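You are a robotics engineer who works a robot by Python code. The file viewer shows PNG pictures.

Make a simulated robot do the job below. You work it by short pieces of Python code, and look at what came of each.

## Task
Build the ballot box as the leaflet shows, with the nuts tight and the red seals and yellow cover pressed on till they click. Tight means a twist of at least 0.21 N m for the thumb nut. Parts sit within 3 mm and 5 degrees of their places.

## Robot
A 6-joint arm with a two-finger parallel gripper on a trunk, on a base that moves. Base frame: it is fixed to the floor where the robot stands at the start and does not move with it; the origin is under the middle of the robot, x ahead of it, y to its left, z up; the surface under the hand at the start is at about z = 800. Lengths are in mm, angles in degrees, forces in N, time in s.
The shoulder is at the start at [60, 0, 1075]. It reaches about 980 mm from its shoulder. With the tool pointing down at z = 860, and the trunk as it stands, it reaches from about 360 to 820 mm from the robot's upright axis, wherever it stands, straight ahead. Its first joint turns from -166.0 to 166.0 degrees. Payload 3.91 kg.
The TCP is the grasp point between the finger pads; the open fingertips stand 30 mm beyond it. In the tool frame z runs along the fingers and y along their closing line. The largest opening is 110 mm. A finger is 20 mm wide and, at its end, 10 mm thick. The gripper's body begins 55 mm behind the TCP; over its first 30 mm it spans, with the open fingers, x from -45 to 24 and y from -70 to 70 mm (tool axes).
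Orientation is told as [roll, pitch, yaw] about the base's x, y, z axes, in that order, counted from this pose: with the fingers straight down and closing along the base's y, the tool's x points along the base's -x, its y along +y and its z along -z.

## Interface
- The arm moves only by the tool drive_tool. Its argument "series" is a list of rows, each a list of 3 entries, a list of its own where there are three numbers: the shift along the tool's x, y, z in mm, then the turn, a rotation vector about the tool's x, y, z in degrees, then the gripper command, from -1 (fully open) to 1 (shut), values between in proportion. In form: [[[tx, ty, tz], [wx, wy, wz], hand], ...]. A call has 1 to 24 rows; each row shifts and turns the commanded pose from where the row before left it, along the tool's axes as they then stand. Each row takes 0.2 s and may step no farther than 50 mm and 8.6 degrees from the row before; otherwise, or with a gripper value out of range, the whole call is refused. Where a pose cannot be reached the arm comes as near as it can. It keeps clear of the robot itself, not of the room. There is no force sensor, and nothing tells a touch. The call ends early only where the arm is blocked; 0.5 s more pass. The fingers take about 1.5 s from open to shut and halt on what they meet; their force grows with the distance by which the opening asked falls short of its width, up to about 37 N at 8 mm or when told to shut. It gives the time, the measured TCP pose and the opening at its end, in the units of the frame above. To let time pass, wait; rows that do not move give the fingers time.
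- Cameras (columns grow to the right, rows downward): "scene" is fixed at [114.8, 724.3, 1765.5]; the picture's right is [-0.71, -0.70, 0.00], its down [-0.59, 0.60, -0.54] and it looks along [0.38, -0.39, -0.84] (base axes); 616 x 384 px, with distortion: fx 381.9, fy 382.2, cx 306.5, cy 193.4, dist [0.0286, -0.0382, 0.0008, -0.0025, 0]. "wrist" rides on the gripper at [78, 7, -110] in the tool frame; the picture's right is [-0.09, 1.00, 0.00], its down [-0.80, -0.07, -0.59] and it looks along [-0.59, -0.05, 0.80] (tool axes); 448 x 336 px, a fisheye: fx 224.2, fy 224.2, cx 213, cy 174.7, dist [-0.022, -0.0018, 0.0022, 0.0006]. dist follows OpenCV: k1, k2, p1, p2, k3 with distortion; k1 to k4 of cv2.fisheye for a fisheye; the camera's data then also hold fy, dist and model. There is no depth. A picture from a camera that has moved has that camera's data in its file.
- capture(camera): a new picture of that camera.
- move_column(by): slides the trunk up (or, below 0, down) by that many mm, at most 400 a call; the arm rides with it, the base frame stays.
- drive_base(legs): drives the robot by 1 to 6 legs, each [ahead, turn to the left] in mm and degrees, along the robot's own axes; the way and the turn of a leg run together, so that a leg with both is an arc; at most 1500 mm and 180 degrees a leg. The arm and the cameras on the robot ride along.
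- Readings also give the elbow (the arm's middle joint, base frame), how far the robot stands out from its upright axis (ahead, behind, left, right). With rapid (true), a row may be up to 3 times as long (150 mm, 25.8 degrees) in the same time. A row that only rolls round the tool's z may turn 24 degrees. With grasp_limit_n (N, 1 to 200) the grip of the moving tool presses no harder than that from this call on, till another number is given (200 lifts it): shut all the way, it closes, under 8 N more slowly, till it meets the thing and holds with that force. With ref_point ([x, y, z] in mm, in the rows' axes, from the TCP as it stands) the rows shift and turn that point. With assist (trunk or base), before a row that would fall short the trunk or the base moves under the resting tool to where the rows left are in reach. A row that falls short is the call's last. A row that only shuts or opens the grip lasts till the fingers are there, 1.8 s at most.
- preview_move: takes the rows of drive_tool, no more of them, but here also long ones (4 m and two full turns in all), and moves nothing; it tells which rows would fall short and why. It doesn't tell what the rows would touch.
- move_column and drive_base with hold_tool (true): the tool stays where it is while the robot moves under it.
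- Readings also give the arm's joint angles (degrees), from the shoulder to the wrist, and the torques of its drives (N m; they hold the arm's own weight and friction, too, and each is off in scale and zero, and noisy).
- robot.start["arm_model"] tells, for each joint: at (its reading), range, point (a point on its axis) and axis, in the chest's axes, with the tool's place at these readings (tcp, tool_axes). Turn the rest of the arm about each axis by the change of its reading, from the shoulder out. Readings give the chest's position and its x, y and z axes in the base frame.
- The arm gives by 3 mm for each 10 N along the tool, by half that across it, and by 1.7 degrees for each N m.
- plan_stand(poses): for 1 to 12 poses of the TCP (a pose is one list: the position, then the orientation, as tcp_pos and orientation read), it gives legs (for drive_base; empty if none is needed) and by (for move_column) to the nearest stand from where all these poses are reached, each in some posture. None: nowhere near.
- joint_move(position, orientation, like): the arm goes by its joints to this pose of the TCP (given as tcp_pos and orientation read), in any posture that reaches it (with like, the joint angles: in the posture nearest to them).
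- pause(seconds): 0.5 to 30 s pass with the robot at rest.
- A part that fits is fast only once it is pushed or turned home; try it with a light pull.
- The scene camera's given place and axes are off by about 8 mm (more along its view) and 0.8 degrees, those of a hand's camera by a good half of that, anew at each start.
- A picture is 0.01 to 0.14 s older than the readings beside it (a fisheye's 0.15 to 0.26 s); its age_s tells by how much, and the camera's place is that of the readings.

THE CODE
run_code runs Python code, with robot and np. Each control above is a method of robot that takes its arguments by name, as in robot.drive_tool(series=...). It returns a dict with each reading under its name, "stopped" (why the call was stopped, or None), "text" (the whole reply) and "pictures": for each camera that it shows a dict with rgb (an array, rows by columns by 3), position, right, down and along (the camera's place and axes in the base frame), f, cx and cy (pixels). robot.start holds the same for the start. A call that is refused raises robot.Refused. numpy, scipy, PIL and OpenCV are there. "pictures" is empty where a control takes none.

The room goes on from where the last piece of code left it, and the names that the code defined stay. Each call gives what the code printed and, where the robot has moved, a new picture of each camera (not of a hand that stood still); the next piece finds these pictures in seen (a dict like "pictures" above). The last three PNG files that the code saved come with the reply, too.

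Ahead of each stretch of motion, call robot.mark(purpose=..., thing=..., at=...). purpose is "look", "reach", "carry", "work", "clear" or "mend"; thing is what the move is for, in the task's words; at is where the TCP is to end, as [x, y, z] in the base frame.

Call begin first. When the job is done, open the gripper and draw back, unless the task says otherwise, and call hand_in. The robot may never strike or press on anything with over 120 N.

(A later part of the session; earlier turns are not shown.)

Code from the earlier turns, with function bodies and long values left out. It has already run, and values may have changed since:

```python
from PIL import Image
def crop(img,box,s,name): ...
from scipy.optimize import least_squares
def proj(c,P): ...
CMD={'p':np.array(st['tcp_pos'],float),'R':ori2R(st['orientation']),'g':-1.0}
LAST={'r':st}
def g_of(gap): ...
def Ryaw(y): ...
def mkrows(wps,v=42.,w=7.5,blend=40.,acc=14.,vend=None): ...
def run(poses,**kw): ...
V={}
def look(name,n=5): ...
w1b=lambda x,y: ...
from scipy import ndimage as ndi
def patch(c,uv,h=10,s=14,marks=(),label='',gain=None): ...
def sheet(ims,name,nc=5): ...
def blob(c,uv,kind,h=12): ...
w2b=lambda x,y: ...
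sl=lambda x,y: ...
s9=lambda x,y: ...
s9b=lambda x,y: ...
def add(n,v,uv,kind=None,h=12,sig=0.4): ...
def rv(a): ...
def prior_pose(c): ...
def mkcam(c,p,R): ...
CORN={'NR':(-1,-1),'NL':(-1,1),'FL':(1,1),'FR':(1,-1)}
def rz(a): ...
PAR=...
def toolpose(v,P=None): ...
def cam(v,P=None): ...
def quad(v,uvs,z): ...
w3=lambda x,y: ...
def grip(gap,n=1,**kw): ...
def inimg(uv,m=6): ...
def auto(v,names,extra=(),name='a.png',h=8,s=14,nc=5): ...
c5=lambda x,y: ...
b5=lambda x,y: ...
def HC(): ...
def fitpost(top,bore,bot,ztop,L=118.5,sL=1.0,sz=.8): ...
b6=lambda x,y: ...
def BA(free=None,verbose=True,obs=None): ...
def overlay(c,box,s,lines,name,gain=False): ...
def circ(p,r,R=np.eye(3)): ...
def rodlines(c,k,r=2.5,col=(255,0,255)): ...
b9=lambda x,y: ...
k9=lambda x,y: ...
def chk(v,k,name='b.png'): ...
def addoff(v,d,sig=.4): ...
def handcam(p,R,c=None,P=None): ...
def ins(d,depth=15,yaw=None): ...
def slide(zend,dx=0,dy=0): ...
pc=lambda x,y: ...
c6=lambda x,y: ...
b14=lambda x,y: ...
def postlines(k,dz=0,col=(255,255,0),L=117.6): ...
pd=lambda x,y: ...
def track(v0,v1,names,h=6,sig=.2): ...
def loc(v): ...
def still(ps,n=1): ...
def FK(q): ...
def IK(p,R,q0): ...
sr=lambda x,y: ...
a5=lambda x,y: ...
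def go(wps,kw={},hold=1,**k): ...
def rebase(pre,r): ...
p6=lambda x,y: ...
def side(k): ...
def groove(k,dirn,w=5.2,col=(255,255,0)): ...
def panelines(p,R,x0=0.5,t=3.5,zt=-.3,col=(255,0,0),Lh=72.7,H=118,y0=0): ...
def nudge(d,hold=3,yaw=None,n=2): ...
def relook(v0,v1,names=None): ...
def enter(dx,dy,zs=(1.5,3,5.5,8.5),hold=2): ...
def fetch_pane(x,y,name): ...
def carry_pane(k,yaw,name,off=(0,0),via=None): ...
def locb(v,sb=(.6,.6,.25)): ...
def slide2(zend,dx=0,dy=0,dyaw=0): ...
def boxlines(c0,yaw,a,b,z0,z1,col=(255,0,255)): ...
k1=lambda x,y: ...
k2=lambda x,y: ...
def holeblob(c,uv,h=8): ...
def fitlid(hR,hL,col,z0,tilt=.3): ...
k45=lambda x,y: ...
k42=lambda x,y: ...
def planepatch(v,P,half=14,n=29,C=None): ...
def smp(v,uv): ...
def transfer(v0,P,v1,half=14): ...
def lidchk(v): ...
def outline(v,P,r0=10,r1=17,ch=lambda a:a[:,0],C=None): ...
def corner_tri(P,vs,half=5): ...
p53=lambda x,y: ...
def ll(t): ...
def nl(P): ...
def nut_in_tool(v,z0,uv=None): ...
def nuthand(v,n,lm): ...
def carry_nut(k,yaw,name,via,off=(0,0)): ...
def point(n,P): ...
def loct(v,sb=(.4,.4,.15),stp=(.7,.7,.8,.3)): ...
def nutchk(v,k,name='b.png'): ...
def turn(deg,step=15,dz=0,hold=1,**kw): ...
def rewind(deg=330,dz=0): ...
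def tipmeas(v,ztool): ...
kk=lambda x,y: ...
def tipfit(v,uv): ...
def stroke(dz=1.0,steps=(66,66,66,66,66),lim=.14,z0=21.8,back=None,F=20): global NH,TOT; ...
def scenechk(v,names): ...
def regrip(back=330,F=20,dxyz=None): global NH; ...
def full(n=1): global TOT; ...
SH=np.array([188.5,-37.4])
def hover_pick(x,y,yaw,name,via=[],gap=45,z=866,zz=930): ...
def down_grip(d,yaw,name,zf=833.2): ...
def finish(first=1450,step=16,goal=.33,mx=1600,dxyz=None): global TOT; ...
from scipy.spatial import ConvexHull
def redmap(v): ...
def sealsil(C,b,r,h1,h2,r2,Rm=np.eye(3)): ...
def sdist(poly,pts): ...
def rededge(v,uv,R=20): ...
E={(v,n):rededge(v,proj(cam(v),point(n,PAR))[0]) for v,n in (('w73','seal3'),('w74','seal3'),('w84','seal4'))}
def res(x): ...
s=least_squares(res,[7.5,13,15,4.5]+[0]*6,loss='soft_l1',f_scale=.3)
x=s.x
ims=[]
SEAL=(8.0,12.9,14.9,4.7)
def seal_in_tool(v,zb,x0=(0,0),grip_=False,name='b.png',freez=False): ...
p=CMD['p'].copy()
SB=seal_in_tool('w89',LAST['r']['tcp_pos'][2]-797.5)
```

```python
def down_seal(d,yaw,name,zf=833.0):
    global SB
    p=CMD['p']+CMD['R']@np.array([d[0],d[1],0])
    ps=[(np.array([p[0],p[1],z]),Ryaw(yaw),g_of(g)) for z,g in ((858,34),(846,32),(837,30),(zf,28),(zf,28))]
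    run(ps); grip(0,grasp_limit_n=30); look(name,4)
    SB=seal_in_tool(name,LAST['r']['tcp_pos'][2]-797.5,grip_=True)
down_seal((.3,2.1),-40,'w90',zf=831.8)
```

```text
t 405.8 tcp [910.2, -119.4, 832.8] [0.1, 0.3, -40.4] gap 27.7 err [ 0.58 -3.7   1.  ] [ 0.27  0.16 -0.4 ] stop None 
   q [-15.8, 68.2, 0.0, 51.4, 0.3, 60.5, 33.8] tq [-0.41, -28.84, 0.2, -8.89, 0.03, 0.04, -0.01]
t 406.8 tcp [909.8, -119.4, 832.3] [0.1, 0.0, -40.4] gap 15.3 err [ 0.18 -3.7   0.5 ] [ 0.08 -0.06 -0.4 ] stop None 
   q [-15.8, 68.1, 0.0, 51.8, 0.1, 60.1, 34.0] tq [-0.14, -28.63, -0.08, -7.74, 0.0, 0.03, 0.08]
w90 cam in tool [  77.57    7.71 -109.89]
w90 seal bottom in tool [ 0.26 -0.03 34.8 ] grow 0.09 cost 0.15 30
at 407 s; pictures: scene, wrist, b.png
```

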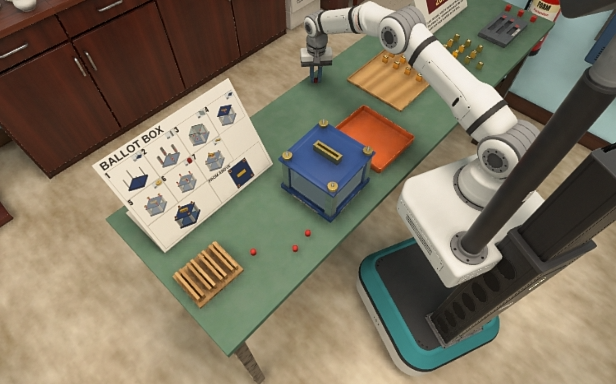

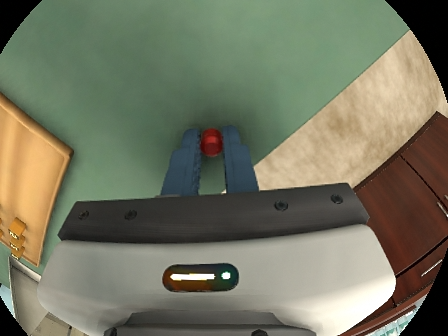

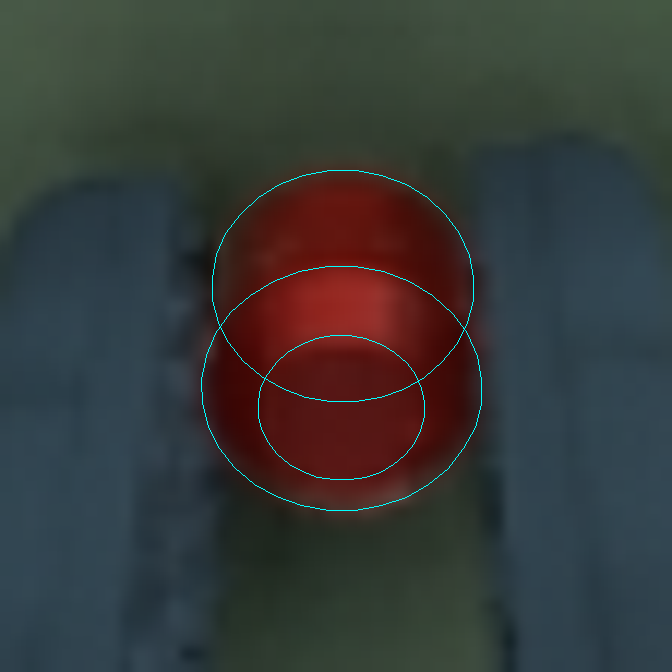

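```python
CMD['R']=rz(-.3)@CMD['R']; CMD['p']=CMD['p']+[-.3,-2.8,.7]
_pt2=point
def point(n,P):
    if n[:2] in CORN and n[2:]=='nut': return np.r_[_pt2(n[:2]+'top',P)[:2],P['top'][2]+13.2]
    return _pt2(n,P)
def carry_seal(k,yaw,name,via,off=(0,0),h=6):
    T=point(k+'top',PAR)-Ryaw(yaw)@SB+[off[0],off[1],0]; print('T',T)
    robot.mark(purpose='carry',thing='red seal',at=[T[0],T[1],T[2]-9])
    ps=mkrows(via+[((T[0],T[1],1042),yaw),((T[0],T[1],T[2]+19),yaw)],blend=25,acc=11)
    ps+=[(T+[0,0,z],Ryaw(yaw),CMD['g']) for z in (h+7.5,h+3.5,h+1,h,h,h)]
    run(ps); c=look(name); c['vs']=np.array([1.5,1.5,1.5,.15,.15,.3]); return c
p=CMD['p'].copy()
carry_seal('FR',-40,'w91',[((p[0],p[1],900),None),((770,0,1035),None)])
auto('w91',[],['FRnut','NRtop','FLtop','ccFL','ccFR','ccNR','ccNL','leafBR','trFR','tcNR'])
```

```text
T [ 639.55  129.77 1003.55]
t 411.1 tcp [638.8, 129.4, 1008.9] [0.1, 0.2, -39.8] gap 15.3 err [-0.75 -0.37 -0.65] [0.21 0.09 0.2 ] stop None 
   q [-42.5, 21.2, 0.0, 110.7, 0.3, 48.0, 60.0] tq [-0.12, -17.02, -0.1, -7.98, 0.06, 0.11, 0.05]
w91 cam in tool [  77.8     7.81 -111.42]
at 411 s; pictures: scene, wrist, a.png
```

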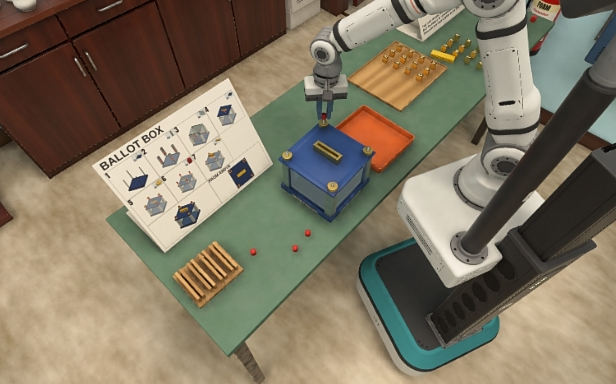

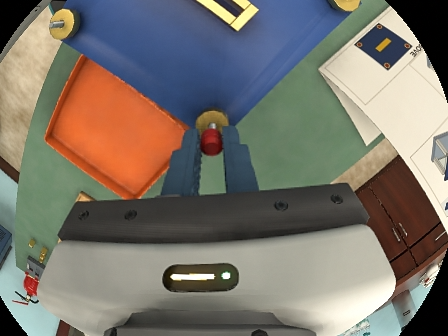

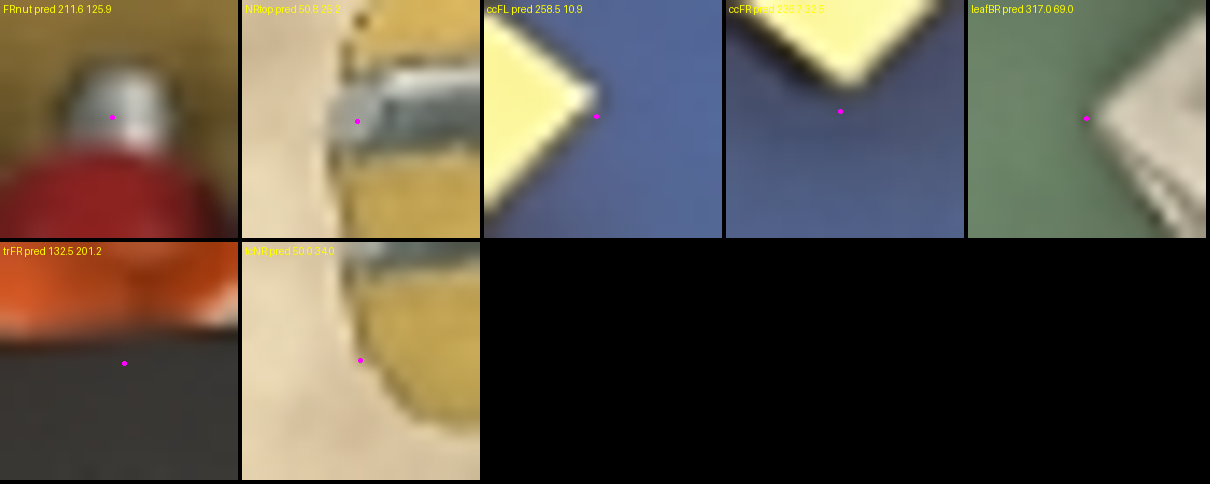

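```python
def sealchk(v,k,name='b.png'):
    p_,R_=toolpose(v); m=p_+R_@SB; t=point(k+'top',PAR); f=point(k+'nut',PAR); d=t-m; print('d',d); C=cam(v)
    q=t-C['position']; n=np.array([-q[1],q[0],0]); n/=np.linalg.norm(n); col=(255,0,255); cy=(0,255,255)
    overlay(C,(186,100,238,164),14,[([t+2.9*n,f+2.9*n],col),([t-2.9*n,f-2.9*n],col),(circ(t,2.9),col),(circ(f,3.6),col),(circ(f,13.5),col),(circ(m,3.2),cy),(circ(m,8),cy),(circ(p_+R_@(SB-[0,0,12.9]),8),cy)],name); return d
addoff('w91',{'FRnut':(.5,-.4),'NRtop':(0,-.5),'ccFL':(.5,-1.5),'ccFR':(.7,-1.2),'leafBR':(.3,-.1)},sig=.35)
loct('w91'); SB=seal_in_tool('w91',SB[2],grip_=True,name='c.png'); d=sealchk('w91','FR')
```

```text
cost 32.95943830302499 274
v_w91 [ 0.1  -0.51 -0.34  0.01  0.02 -0.02] +- [0.5  0.45 0.46 0.13 0.12 0.14]
base [553.23 203.38   4.6   79.94  79.99 813.45 968.75] +- [0.36 0.37 0.13 0.   0.   0.   0.  ]
top [553.67 203.38 940.33   4.86] +- [0.46 0.48 0.65 0.3 ]
{}
tool [ 639.39  129.06 1009.31] [  0.06   0.11 -39.95] cmd [ 639.55  129.77 1009.55]
w91 seal bottom in tool [ 0.53 -0.49 34.8 ] grow 0.07 cost 19.33 44
d [ 0.68  0.97 -5.76]
at 411 s; pictures: c.png, b.png
```

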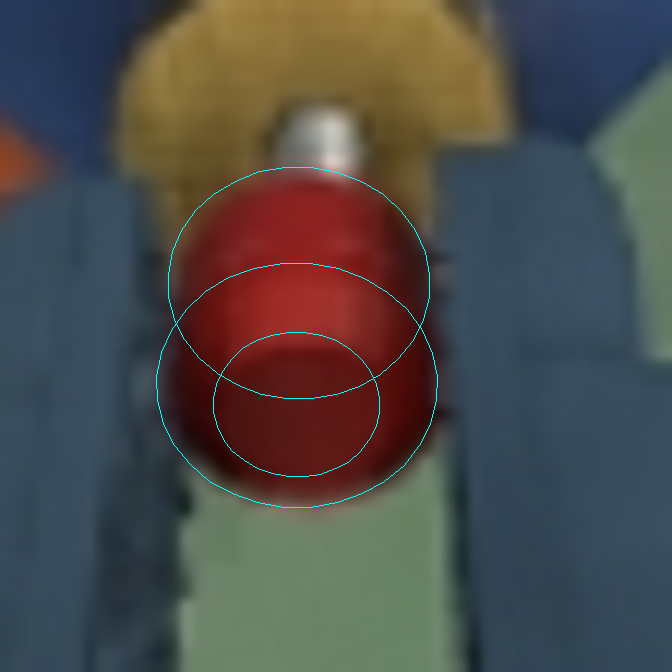

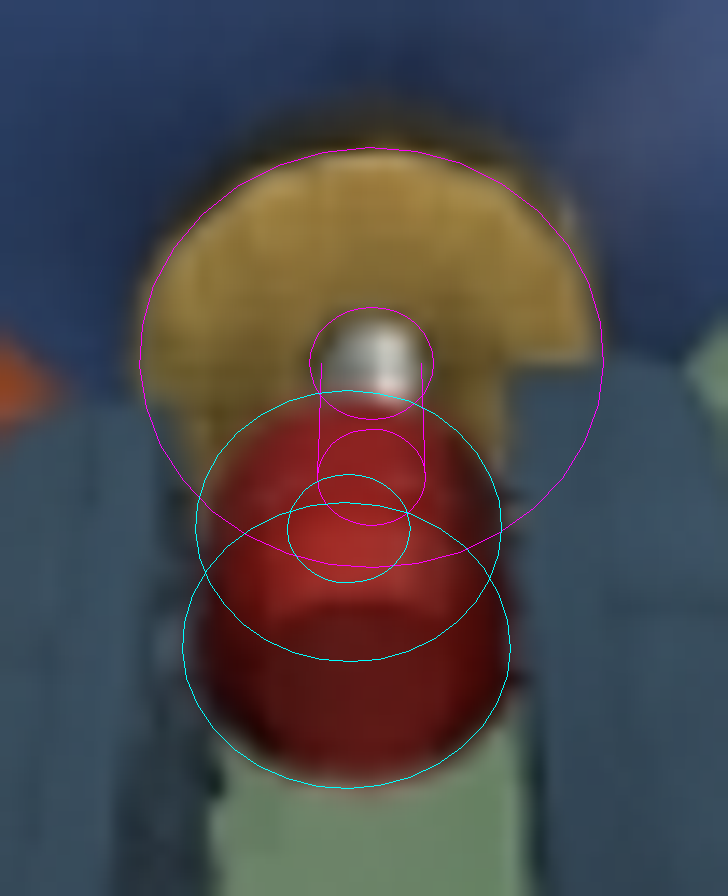

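```python
SB=np.array([.26,-.03,34.8])
r=enter(0.1,.5,zs=(1.5,3.5,6,8,9.5),hold=2); relook('w91','w92',['NRtop','ccFL','ccFR','leafBR']); d=sealchk('w92','FR')
```

```text
t 412.6 tcp [639.5, 130.2, 1000.5] [0.1, 0.2, -39.8] gap 15.3 err [-0.15 -0.07  0.45] [0.21 0.09 0.2 ] stop None 
   q [-42.5, 22.1, 0.0, 111.1, 0.3, 46.8, 60.0] tq [-0.25, -16.57, -0.04, -8.2, -0.04, 0.07, 0.02]
w92 cam in tool [  77.22    7.11 -110.52]
NRtop [ 0.51 -0.88]; ccFL [ 0.77 -0.79]; ccFR [ 0.9  -1.02]; leafBR [ 0.21 -0.69]; 
cost 33.68794973716634 279
v_w92 [-0.02 -0.96  0.25  0.03 -0.05 -0.07] +- [0.13 0.17 0.25 0.1  0.08 0.07]
{}
tool [ 639.76  129.07 1000.8 ] [  0.12   0.09 -39.97] cmd [ 639.65  130.27 1000.05]
d [-0.22  0.75  2.75]
at 413 s; pictures: scene, wrist, b.png
```

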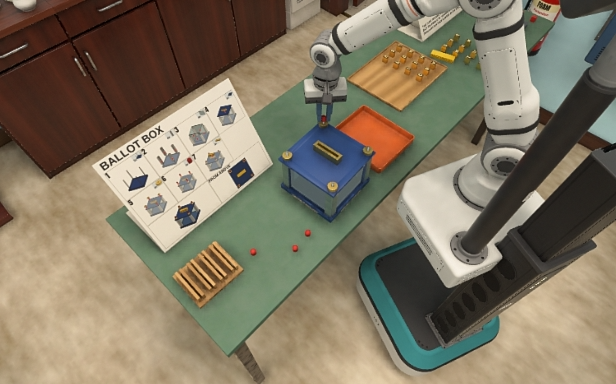

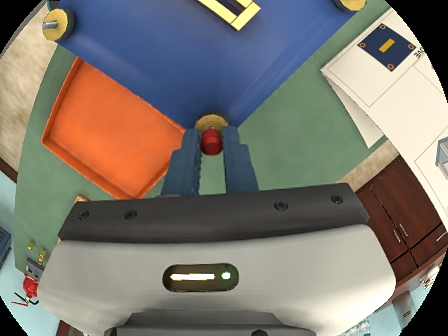

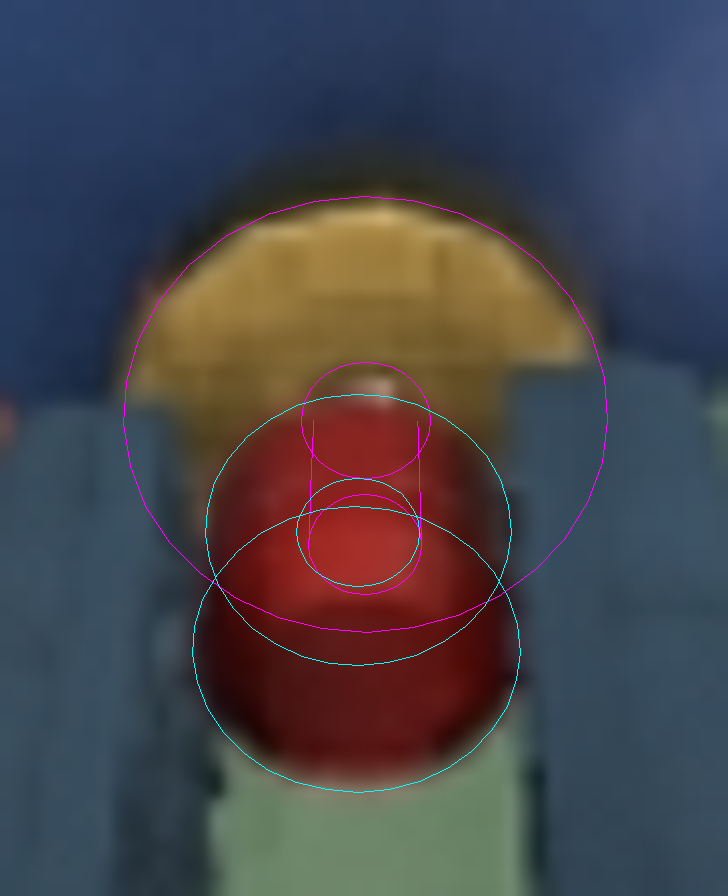

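```python
robot.mark(purpose='work',thing='red seal',at=[639.6,130,994])
for dz in (3,2.5,2.5,2.5):
    r=nudge((0,0,-dz),hold=0,n=1); print('   cmd z',CMD['p'][2].round(1),'F~',round((r['joint torques'][1]+17.3)/.48,1))
look('w93',3); sheet([patch(V[u],(212,138),28,9,label=u) for u in ('w92','w93')],'b.png',3)
```

```text
t 413.1 tcp [639.2, 131.0, 996.8] [0.1, 0.2, -39.8] gap 15.3 err [-0.45  0.73 -0.25] [0.21 0.09 0.2 ] stop None 
   q [-42.5, 22.4, 0.0, 111.3, 0.4, 46.4, 60.0] tq [0.23, -17.15, -0.03, -8.01, -0.28, -0.16, 0.04]
   cmd z 997.1 F~ 0.3
t 413.5 tcp [640.1, 130.4, 996.9] [0.1, 0.2, -39.8] gap 15.3 err [0.45 0.13 2.35] [0.21 0.09 0.2 ] stop None 
   q [-42.6, 22.5, 0.0, 111.3, 0.3, 46.2, 60.0] tq [0.04, -15.25, -0.12, -6.83, -0.16, -0.15, 0.06]
   cmd z 994.6 F~ 4.3
t 413.9 tcp [640.0, 130.3, 996.7] [0.3, 0.1, -39.9] gap 15.3 err [0.35 0.03 4.65] [ 0.29 -0.12  0.1 ] stop None 
   q [-42.6, 22.5, 0.0, 111.4, 0.3, 45.9, 60.0] tq [0.67, -12.67, -0.06, -4.28, -0.1, 0.31, -0.01]
   cmd z 992.1 F~ 9.6
t 414.4 tcp [638.4, 131.3, 995.3] [0.2, 0.2, -39.9] gap 15.3 err [-1.25  1.03  5.75] [0.28 0.02 0.1 ] stop None 
   q [-42.6, 22.6, 0.0, 111.3, 0.4, 46.0, 60.0] tq [0.27, -11.32, 0.06, -4.57, -0.08, -0.32, 0.01]
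   cmd z 989.6 F~ 12.5
w93 cam in tool [  75.42    6.72 -109.01]
at 414 s; pictures: scene, wrist, b.png
```

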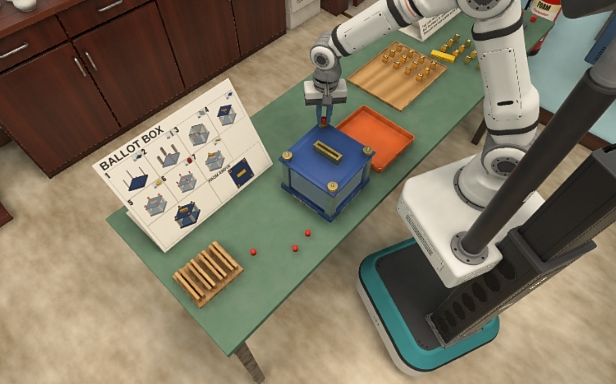

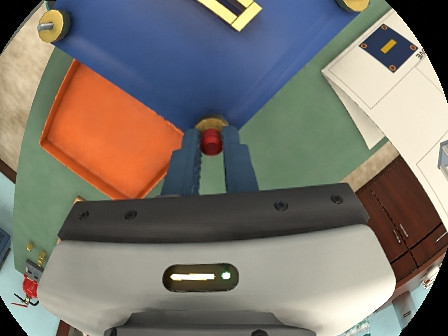

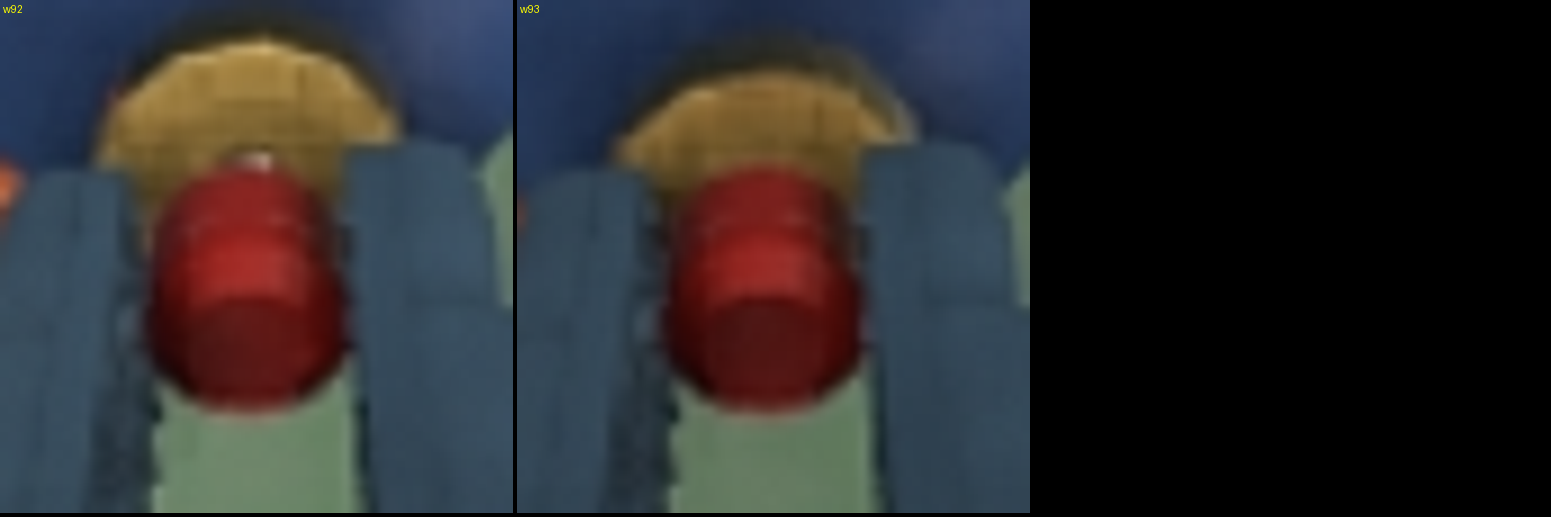

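```python
for dz in (2.5,2.5):
    r=nudge((0,0,-dz),hold=0,n=1); print('   cmd z',CMD['p'][2].round(1),'F~',round((r['joint torques'][1]+17.3)/.48,1))
look('w94',3); sheet([patch(V[u],(212,138),28,9,label=u) for u in ('w93','w94')],'b.png',3)
```

```text
t 414.8 tcp [638.4, 131.3, 995.3] [0.3, 0.1, -39.9] gap 15.3 err [-1.25  1.03  8.25] [ 0.29 -0.12  0.1 ] stop None 
   q [-42.6, 22.7, 0.0, 111.4, 0.3, 45.9, 60.0] tq [-0.19, -8.18, 0.06, -3.07, -0.04, -0.36, 0.02]
   cmd z 987.1 F~ 19.0
t 415.2 tcp [638.4, 131.2, 995.1] [0.4, 0.2, -39.9] gap 15.3 err [-1.25  0.93 10.55] [ 0.44 -0.1   0.1 ] stop None 
   q [-42.6, 22.7, 0.0, 111.3, 0.4, 45.7, 59.9] tq [1.44, -5.27, -0.08, -1.6, -0.29, -0.58, 0.04]
   cmd z 984.6 F~ 25.1
w94 cam in tool [  76.73    7.58 -109.58]
at 415 s; pictures: scene, wrist, b.png
```

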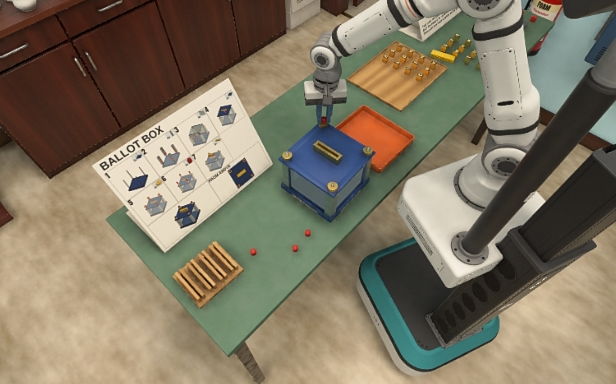

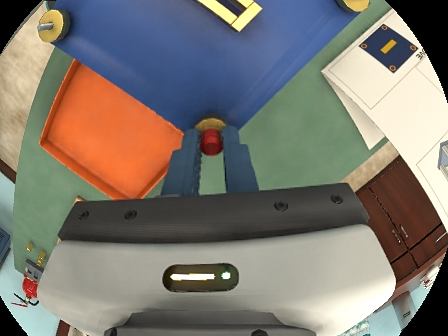

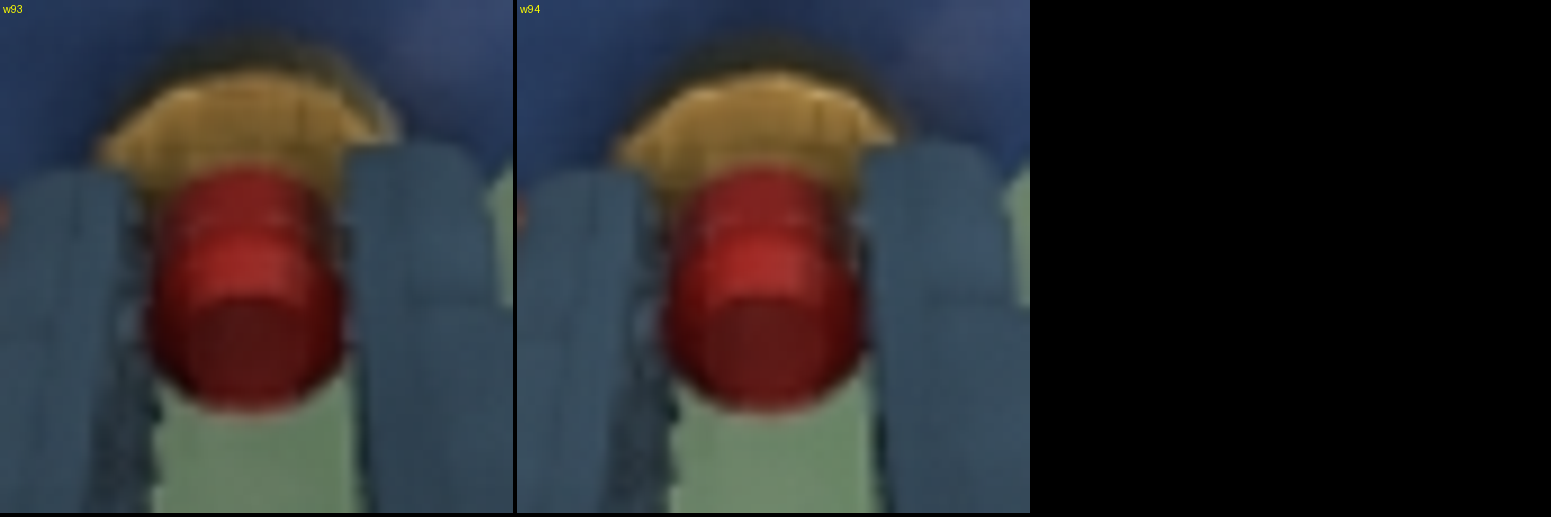

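```python
def pull(z,hold=1):
    p=CMD['p'].copy(); ps=[(np.array([p[0],p[1],q]),CMD['R'],CMD['g']) for q in (p[2]+(z-p[2])*.45,p[2]+(z-p[2])*.8,z)]
    r=run(ps+[ps[-1]]*hold); return r
r=pull(998.6); print('F~',round((r['joint torques'][1]+17.3)/.48,1))
look('w95',3); sheet([patch(V[u],(212,138),28,9,label=u) for u in ('w94','w95')],'b.png',3)
```

```text
t 416.1 tcp [638.6, 131.4, 995.1] [-0.1, 0.3, -39.9] gap 15.3 err [-1.05  1.13 -3.5 ] [0.12 0.29 0.1 ] stop None 
   q [-42.6, 22.6, 0.0, 111.3, 0.2, 46.3, 60.1] tq [-0.47, -20.07, 0.0, -11.36, 0.2, -0.55, 0.0]
F~ -5.8
w95 cam in tool [  76.55    6.8  -109.81]
at 416 s; pictures: scene, wrist, b.png
```

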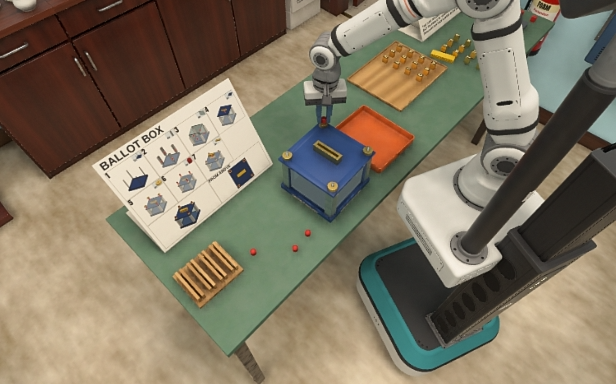

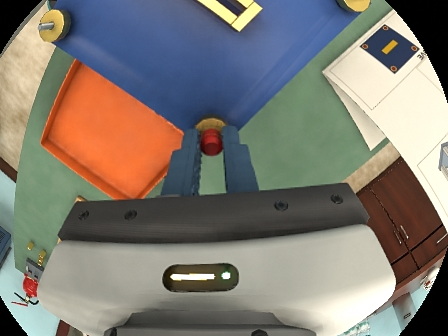

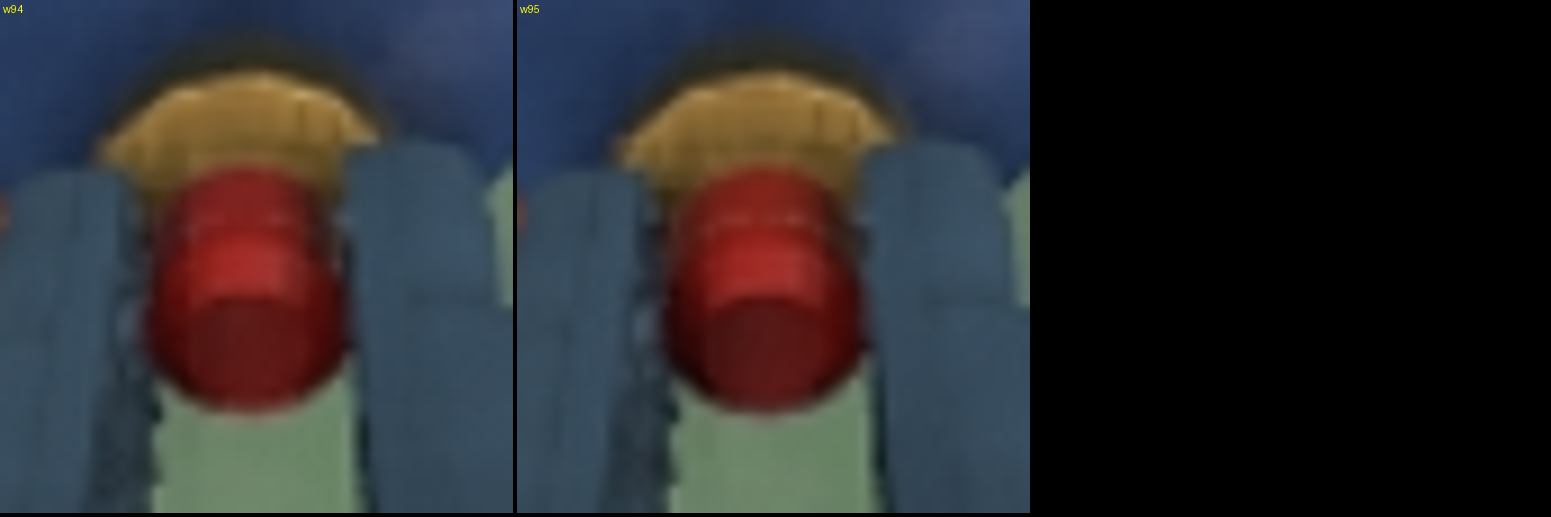

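```python
robot.mark(purpose='clear',thing='red seal',at=[639.6,130.3,1040])
grip(30); p=CMD['p'].copy()
robot.mark(purpose='reach',thing='red seal',at=[535.7,512.6,833])
hover_pick(535.7,512.6,-40,'w96',via=[((p[0],p[1],1045),None,32),((575,380,1040),None,34)],gap=34)
SB=seal_in_tool('w96',LAST['r']['tcp_pos'][2]-797.5)
```

```text
t 416.9 tcp [640.5, 130.6, 998.6] [-0.1, 0.3, -39.9] gap 30.1 err [0.85 0.33 0.  ] [0.12 0.29 0.1 ] stop None 
   q [-42.7, 22.5, 0.0, 110.8, 0.3, 46.9, 60.1] tq [0.13, -16.45, -0.05, -7.71, 0.02, -0.02, 0.0]
t 420.8 tcp [534.1, 514.4, 866.5] [0.0, 0.2, -39.9] gap 33.5 err [-1.6  1.8  0.5] [0.13 0.15 0.1 ] stop None 
   q [-80.0, 53.7, 0.0, 76.5, 0.2, 49.8, 97.6] tq [0.06, -26.38, -0.14, -7.67, -0.01, -0.04, -0.01]
w96 cam in tool [  75.94    8.52 -109.34]
w96 seal bottom in tool [-0.25 -0.73 69.  ] grow 0.17 cost 0.31 60
at 421 s; pictures: scene, wrist, b.png
```

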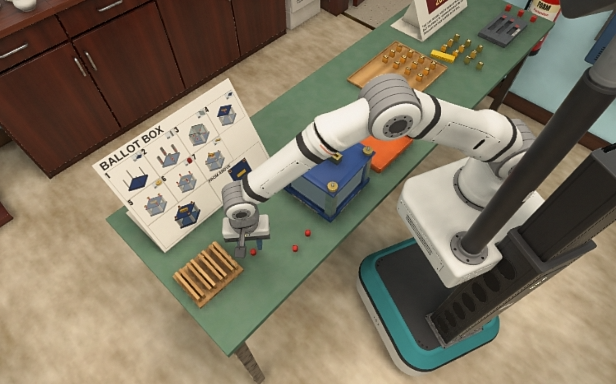

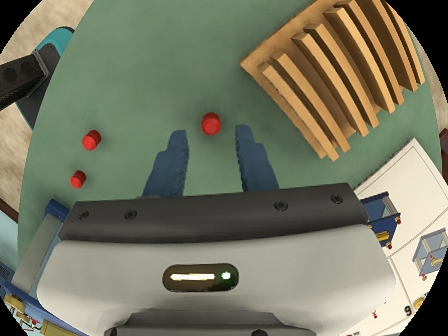

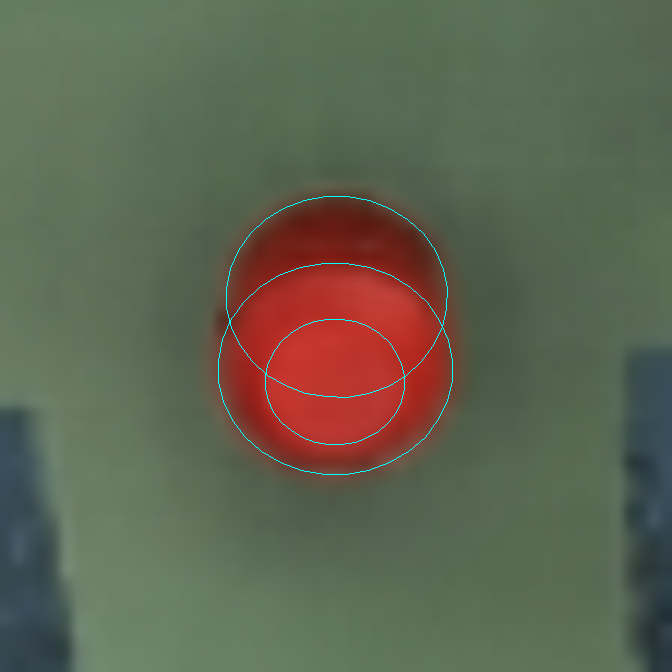

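```python
down_seal((-.2,-.6),-40,'w97',zf=832.6)
p=CMD['p'].copy(); Image.open('b.png').save('c.png')
if abs(SB[0])<4 and 14<LAST['r']['finger_gap']<17:
    carry_seal('FL',5,'w98',[((p[0],p[1],900),None),((590,400,1040),-15)])
    auto('w98',['seal1','seal2'],['FLnut','NLtop','NRtop','ccFL','ccFR','ccNR','ccNL','leafBR','rackNR','tcNL'])
```

```text
t 422.0 tcp [535.9, 512.9, 833.4] [-0.1, 0.2, -40.0] gap 27.5 err [0.43 0.89 0.8 ] [0.05 0.22 0.  ] stop None 
   q [-79.9, 56.7, 0.0, 76.5, 0.2, 46.9, 97.5] tq [-0.31, -26.8, -0.23, -8.06, 0.02, -0.02, 0.05]
t 422.9 tcp [535.5, 512.6, 833.3] [-0.1, 0.2, -40.0] gap 15.2 err [0.03 0.59 0.7 ] [0.05 0.22 0.  ] stop None 
   q [-79.9, 56.6, 0.0, 76.6, 0.2, 46.8, 97.5] tq [-0.27, -25.51, 0.03, -8.21, 0.03, 0.06, -0.03]
w97 cam in tool [  77.03    7.16 -108.54]
w97 seal bottom in tool [ 0.91 -0.17 35.8 ] grow -0.13 cost 0.37 30
T [ 627.4   289.77 1004.55]
t 426.8 tcp [627.1, 289.6, 1010.1] [0.0, 0.3, 4.8] gap 15.2 err [-0.3  -0.17 -0.45] [-0.03  0.3  -0.2 ] stop None 
   q [-58.9, 29.3, 0.0, 97.2, 0.2, 53.7, 31.8] tq [-0.02, -19.74, -0.1, -8.91, 0.0, 0.17, 0.02]
w98 cam in tool [  76.49    7.78 -110.1 ]
seal1 out
seal2 out
at 427 s; pictures: scene, wrist, b.png, c.png, a.png
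```

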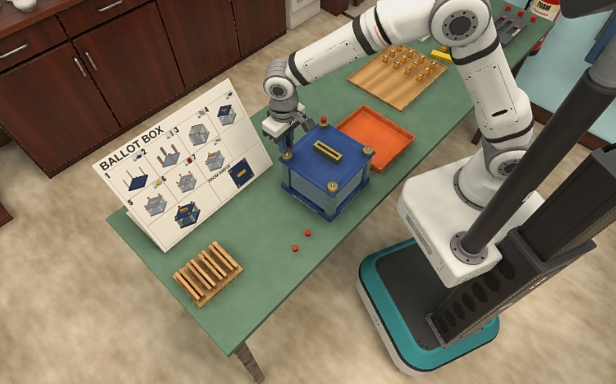

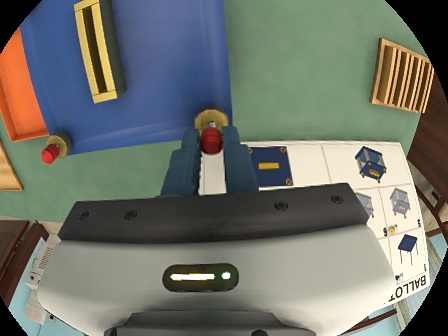

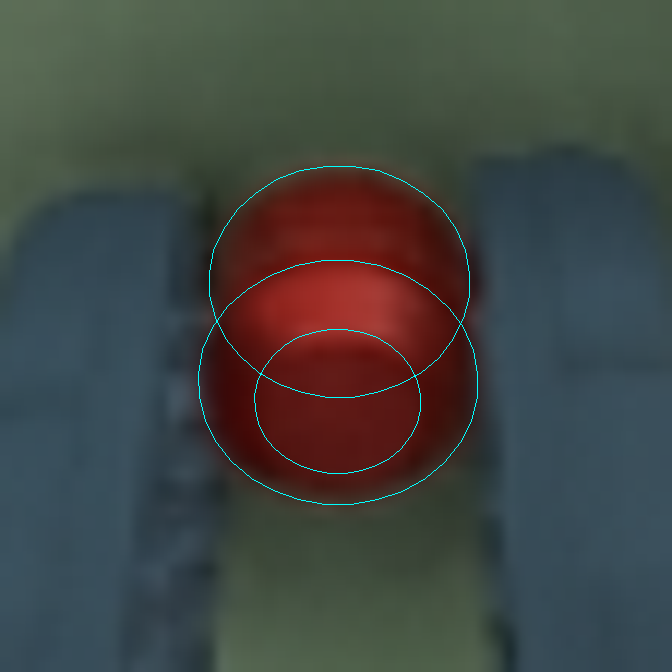

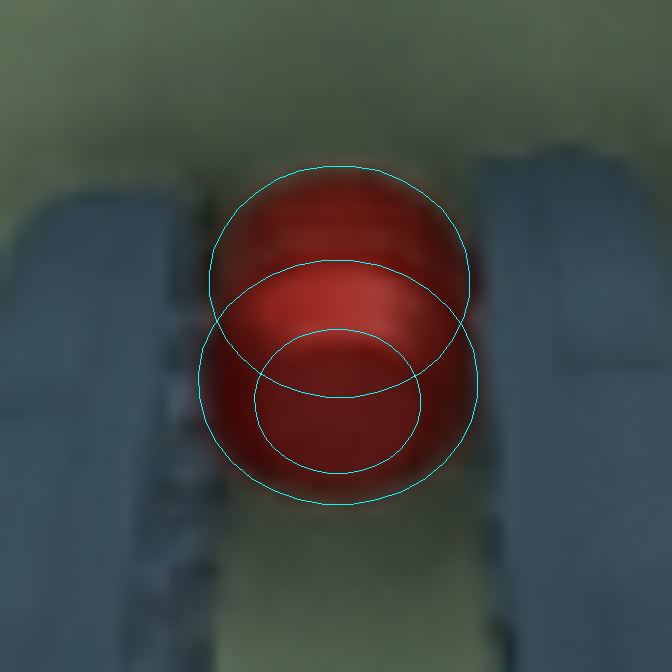

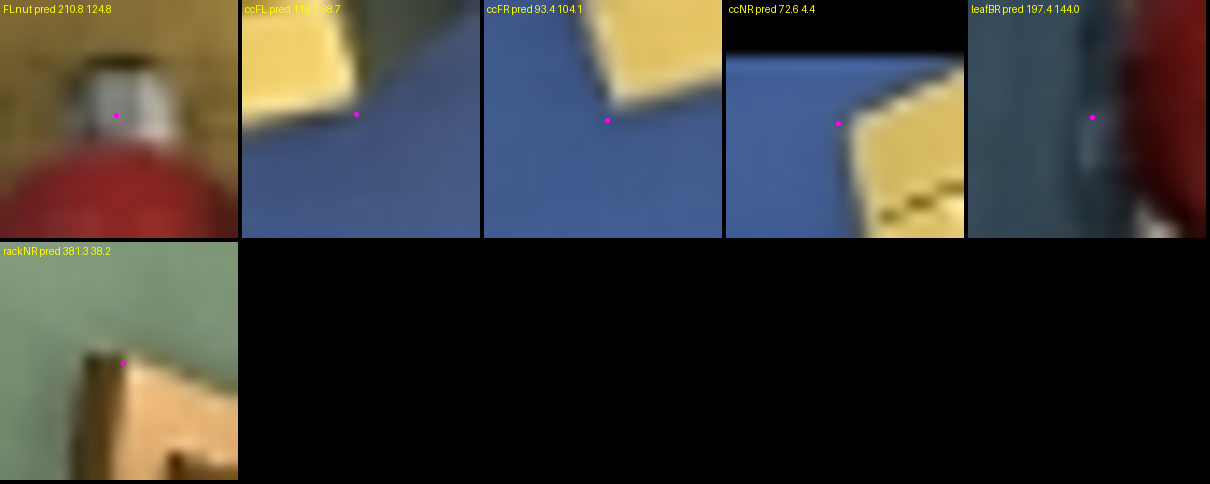

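```python
addoff('w98',{'FLnut':(.5,-.35),'ccFL':(.3,-.8),'ccFR':(.35,-.7),'ccNR':(.55,-.45),'rackNR':(.35,-.7)},sig=.35)
loct('w98'); d=sealchk('w98','FL')
```

```text
cost 33.52066067218529 286
v_w98 [ 0.42 -0.39  0.13 -0.06 -0.02 -0.14] +- [0.51 0.5  0.73 0.11 0.14 0.13]
base [553.3  203.39   4.55  79.94  79.99 813.45 968.75] +- [0.38 0.38 0.13 0.   0.   0.   0.  ]
top [553.47 203.35 940.18   4.76] +- [0.57 0.55 0.7  0.22]
{}
tool [ 628.04  289.55 1010.37] [-0.05  0.22  4.7 ] cmd [ 627.4   289.77 1010.55]
d [-0.37  0.21 -5.83]
at 427 s; pictures: b.png
```

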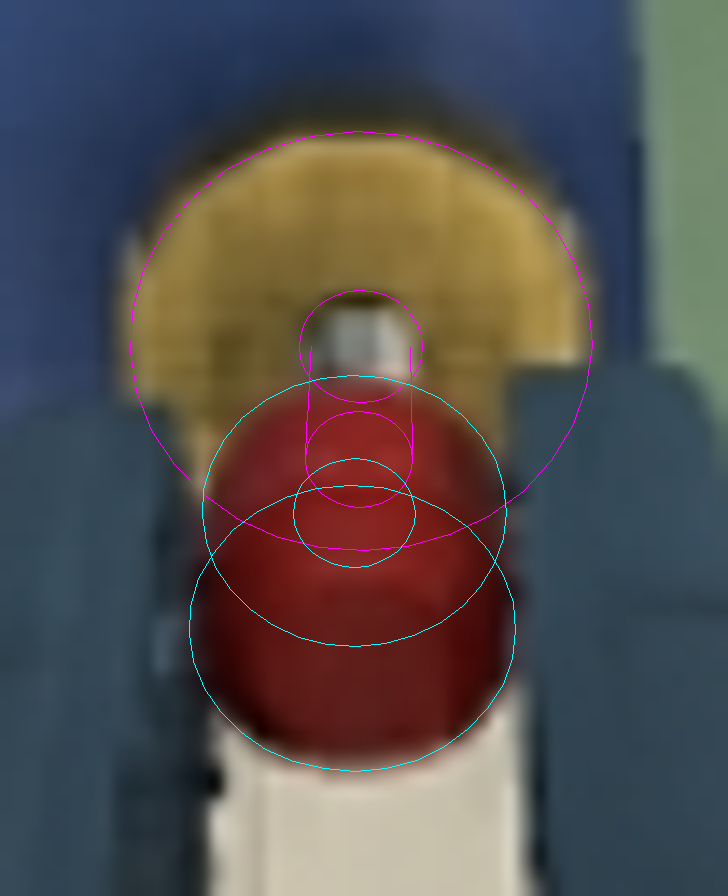

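```python
def seal_on(k,dx,dy,dz0,name):
    home=968.75-8.5+SB[2]; t0=LAST['r']['joint torques'][1]; e0=LAST['r']['tcp_pos'][2]-CMD['p'][2]
    L=np.linalg.norm(CMD['p'][:2]-SH)/1000; D=dz0+4.3
    r=enter(dx,dy,zs=tuple(D*np.array([.15,.37,.62,.83,1])),hold=1)
    print('depth',(968.75+SB[2]-r['tcp_pos'][2]).round(1),'F',round((r['joint torques'][1]-t0)/L,1))
    if 968.75+SB[2]-r['tcp_pos'][2]>2.2:
        robot.mark(purpose='work',thing='red seal',at=[CMD['p'][0],CMD['p'][1],home])
        D=CMD['p'][2]+e0-(home-10.3); r=enter(0,0,zs=tuple(D*np.array([.22,.44,.64,.83,1])),hold=1)
        print('depth',(968.75+SB[2]-r['tcp_pos'][2]).round(1),'F',round((r['joint torques'][1]-t0)/L,1)); zh=r['tcp_pos'][2]
        r=pull(zh-e0+3.3); print('rose',round(r['tcp_pos'][2]-zh,1),'F',round((r['joint torques'][1]-t0)/L,1))
    look(name,3); sheet([patch(V[u],(212,138),28,9,label=u) for u in ('w95',name)],'b.png',3)
seal_on('FL',-.2,0,5.8,'w99')
```

```text
t 428.1 tcp [626.2, 290.1, 1000.2] [0.0, 0.4, 4.8] gap 15.2 err [-1.    0.33 -0.25] [-0.03  0.4  -0.2 ] stop None 
   q [-59.0, 30.0, 0.0, 97.8, 0.2, 52.4, 31.8] tq [-0.31, -20.25, -0.04, -8.35, 0.02, -0.03, 0.0]
depth 4.3 F -0.9
t 429.4 tcp [628.4, 289.0, 995.7] [0.1, 0.2, 4.8] gap 15.2 err [ 1.2  -0.77  9.5 ] [ 0.08  0.21 -0.2 ] stop None 
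   q [-58.9, 30.6, 0.0, 97.9, 0.2, 51.6, 31.9] tq [-0.82, -9.7, -0.16, -3.67, -0.09, -0.83, 0.08]
depth 8.8 F 18.3
t 430.4 tcp [627.9, 291.9, 1001.8] [0.0, 0.3, 4.8] gap 15.2 err [0.7  2.13 2.35] [-0.03  0.3  -0.2 ] stop None 
   q [-59.1, 30.1, 0.0, 97.6, 0.1, 52.5, 32.0] tq [-0.77, -19.6, 0.2, -8.67, 0.14, -0.15, 0.05]
rose 6.1 F 0.3
w99 cam in tool [  77.75    5.78 -107.59]
at 430 s; pictures: scene, wrist, b.png
```

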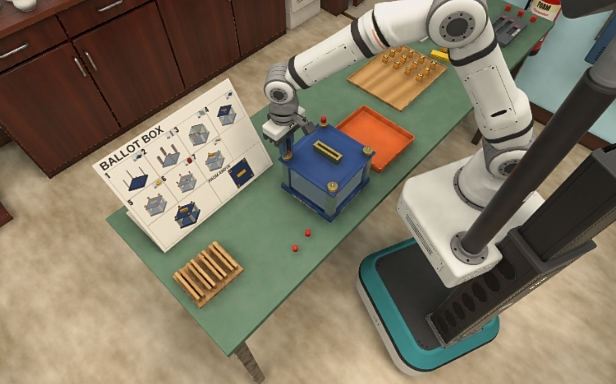

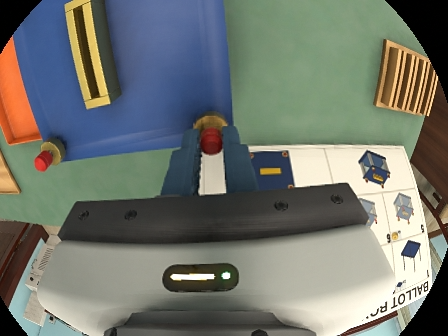

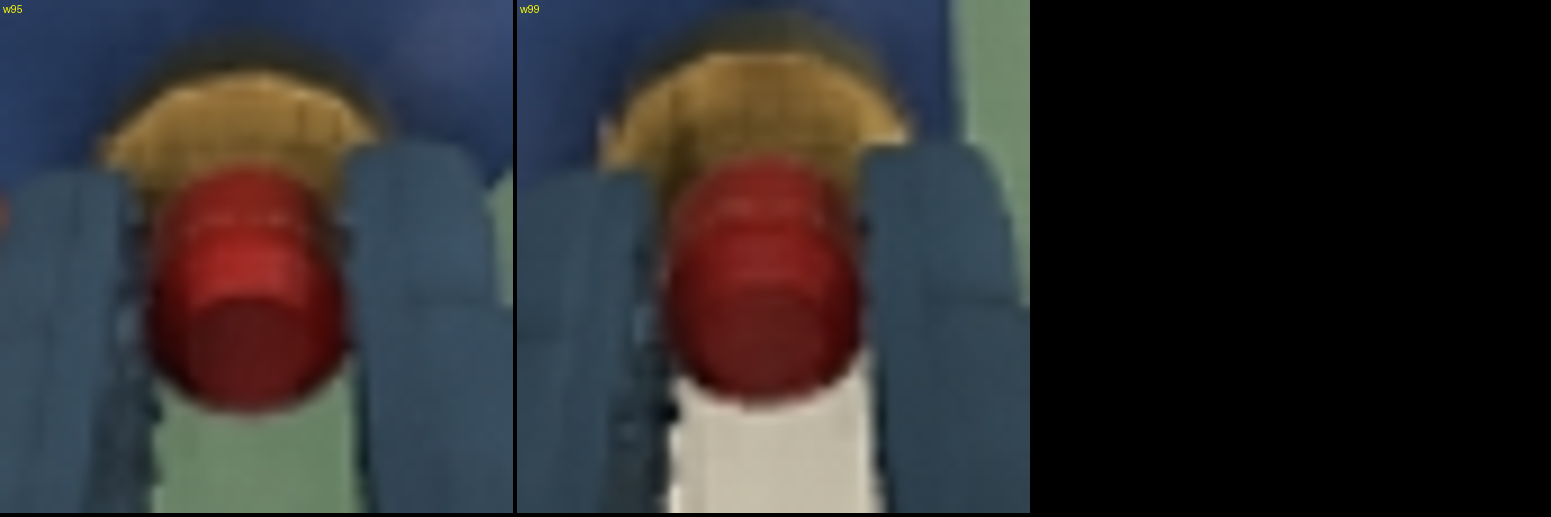

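```python
robot.mark(purpose='mend',thing='red seal',at=[627.2,289.7,1009])
p=CMD['p'].copy(); ps=[(np.array([p[0],p[1],z]),CMD['R'],CMD['g']) for z in (1002.5,1006,1008.5,1009,1009,1009)]
run(ps); relook('w98','w100'); d=sealchk('w100','FL')
```

```text
t 431.6 tcp [625.4, 289.9, 1007.5] [0.0, 0.3, 4.8] gap 15.2 err [-1.8   0.13 -1.5 ] [-0.03  0.3  -0.2 ] stop None 
   q [-59.0, 29.3, 0.0, 97.4, 0.2, 53.4, 31.8] tq [0.09, -19.42, -0.22, -8.35, 0.01, 0.08, 0.02]
w100 cam in tool [  76.15    5.84 -110.1 ]
FLnut [-0.18 -1.55]; ccFL [ 0.35 -0.83]; ccFR [ 0.15 -0.81]; rackNR [-0.08 -0.75]; 
cost 35.321211549482044 291
v_w100 [ 0.69  0.15  0.8  -0.09 -0.05 -0.15] +- [0.23 0.21 0.33 0.09 0.14 0.08]
{}
tool [ 627.38  289.71 1008.86] [-0.08  0.14  4.72] cmd [ 627.2   289.77 1009.  ]
d [ 0.24  0.06 -4.31]
at 432 s; pictures: scene, wrist, b.png
```

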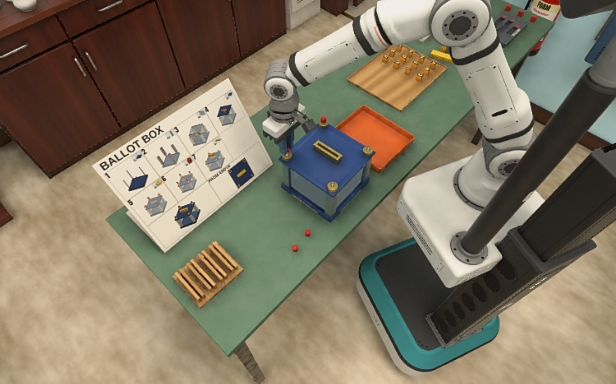

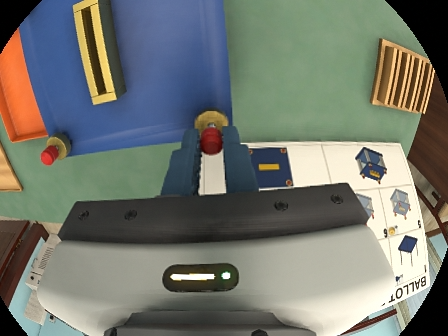

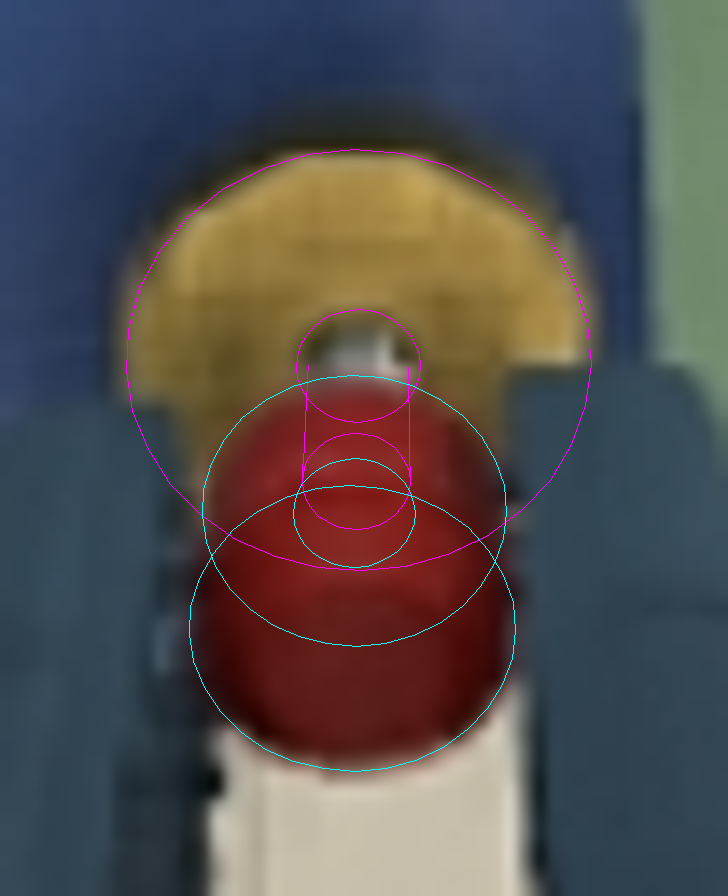

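```python
t0=-19.8; L=.546
r=enter(0,0,zs=(2,4.5,7.5,10),hold=0)
if r['tcp_pos'][2]<1002:
    for dz in (5,4,4,3.5):
        r=nudge((0,0,-dz),hold=0,n=2); print('   cmd z',CMD['p'][2].round(1),'F~',round((r['joint torques'][1]-t0)/L,1))
look('w101',3); sheet([patch(V[u],(212,138),28,9,label=u) for u in ('w94','w101')],'b.png',3)
```

```text
t 432.8 tcp [627.1, 290.2, 999.8] [0.0, 0.4, 4.8] gap 15.2 err [-0.1   0.43  0.8 ] [-0.03  0.4  -0.2 ] stop None 
   q [-58.9, 30.1, 0.0, 97.7, 0.2, 52.4, 31.8] tq [-0.06, -19.93, 0.1, -8.54, 0.0, -0.03, -0.02]
t 433.5 tcp [626.9, 289.9, 995.8] [0.1, 0.3, 4.8] gap 15.2 err [-0.3   0.13  1.8 ] [ 0.07  0.31 -0.2 ] stop None 
   q [-58.9, 30.3, 0.0, 98.0, 0.2, 51.9, 31.8] tq [-0.06, -18.84, 0.06, -6.78, -0.11, 0.06, 0.06]
   cmd z 994.0 F~ 1.8
t 434.0 tcp [626.8, 289.8, 995.6] [0.1, 0.2, 4.8] gap 15.2 err [-0.4   0.03  5.6 ] [ 0.08  0.21 -0.2 ] stop None 
   q [-58.9, 30.4, 0.0, 98.0, 0.2, 51.7, 31.8] tq [-0.18, -14.28, -0.07, -5.64, 0.02, -0.19, 0.02]
   cmd z 990.0 F~ 10.1
t 434.6 tcp [627.4, 290.5, 996.0] [0.1, 0.3, 4.8] gap 15.2 err [ 0.2   0.73 10.  ] [ 0.07  0.31 -0.2 ] stop None 
   q [-58.9, 30.6, 0.0, 97.9, 0.2, 51.7, 31.8] tq [-0.88, -10.08, -0.04, -3.57, -0.05, -0.95, 0.08]
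   cmd z 986.0 F~ 17.8
t 435.5 tcp [627.3, 290.8, 994.3] [0.2, -0.2, 4.7] gap 15.2 err [ 0.1   1.03 11.8 ] [ 0.22 -0.18 -0.3 ] stop None 
   q [-59.0, 30.6, 0.0, 98.1, 0.1, 51.1, 31.9] tq [-0.85, -6.9, -0.09, -1.35, 0.04, -0.69, 0.09]
   cmd z 982.5 F~ 23.6
w101 cam in tool [  78.66    5.58 -109.76]
at 435 s; pictures: scene, wrist, b.png
```

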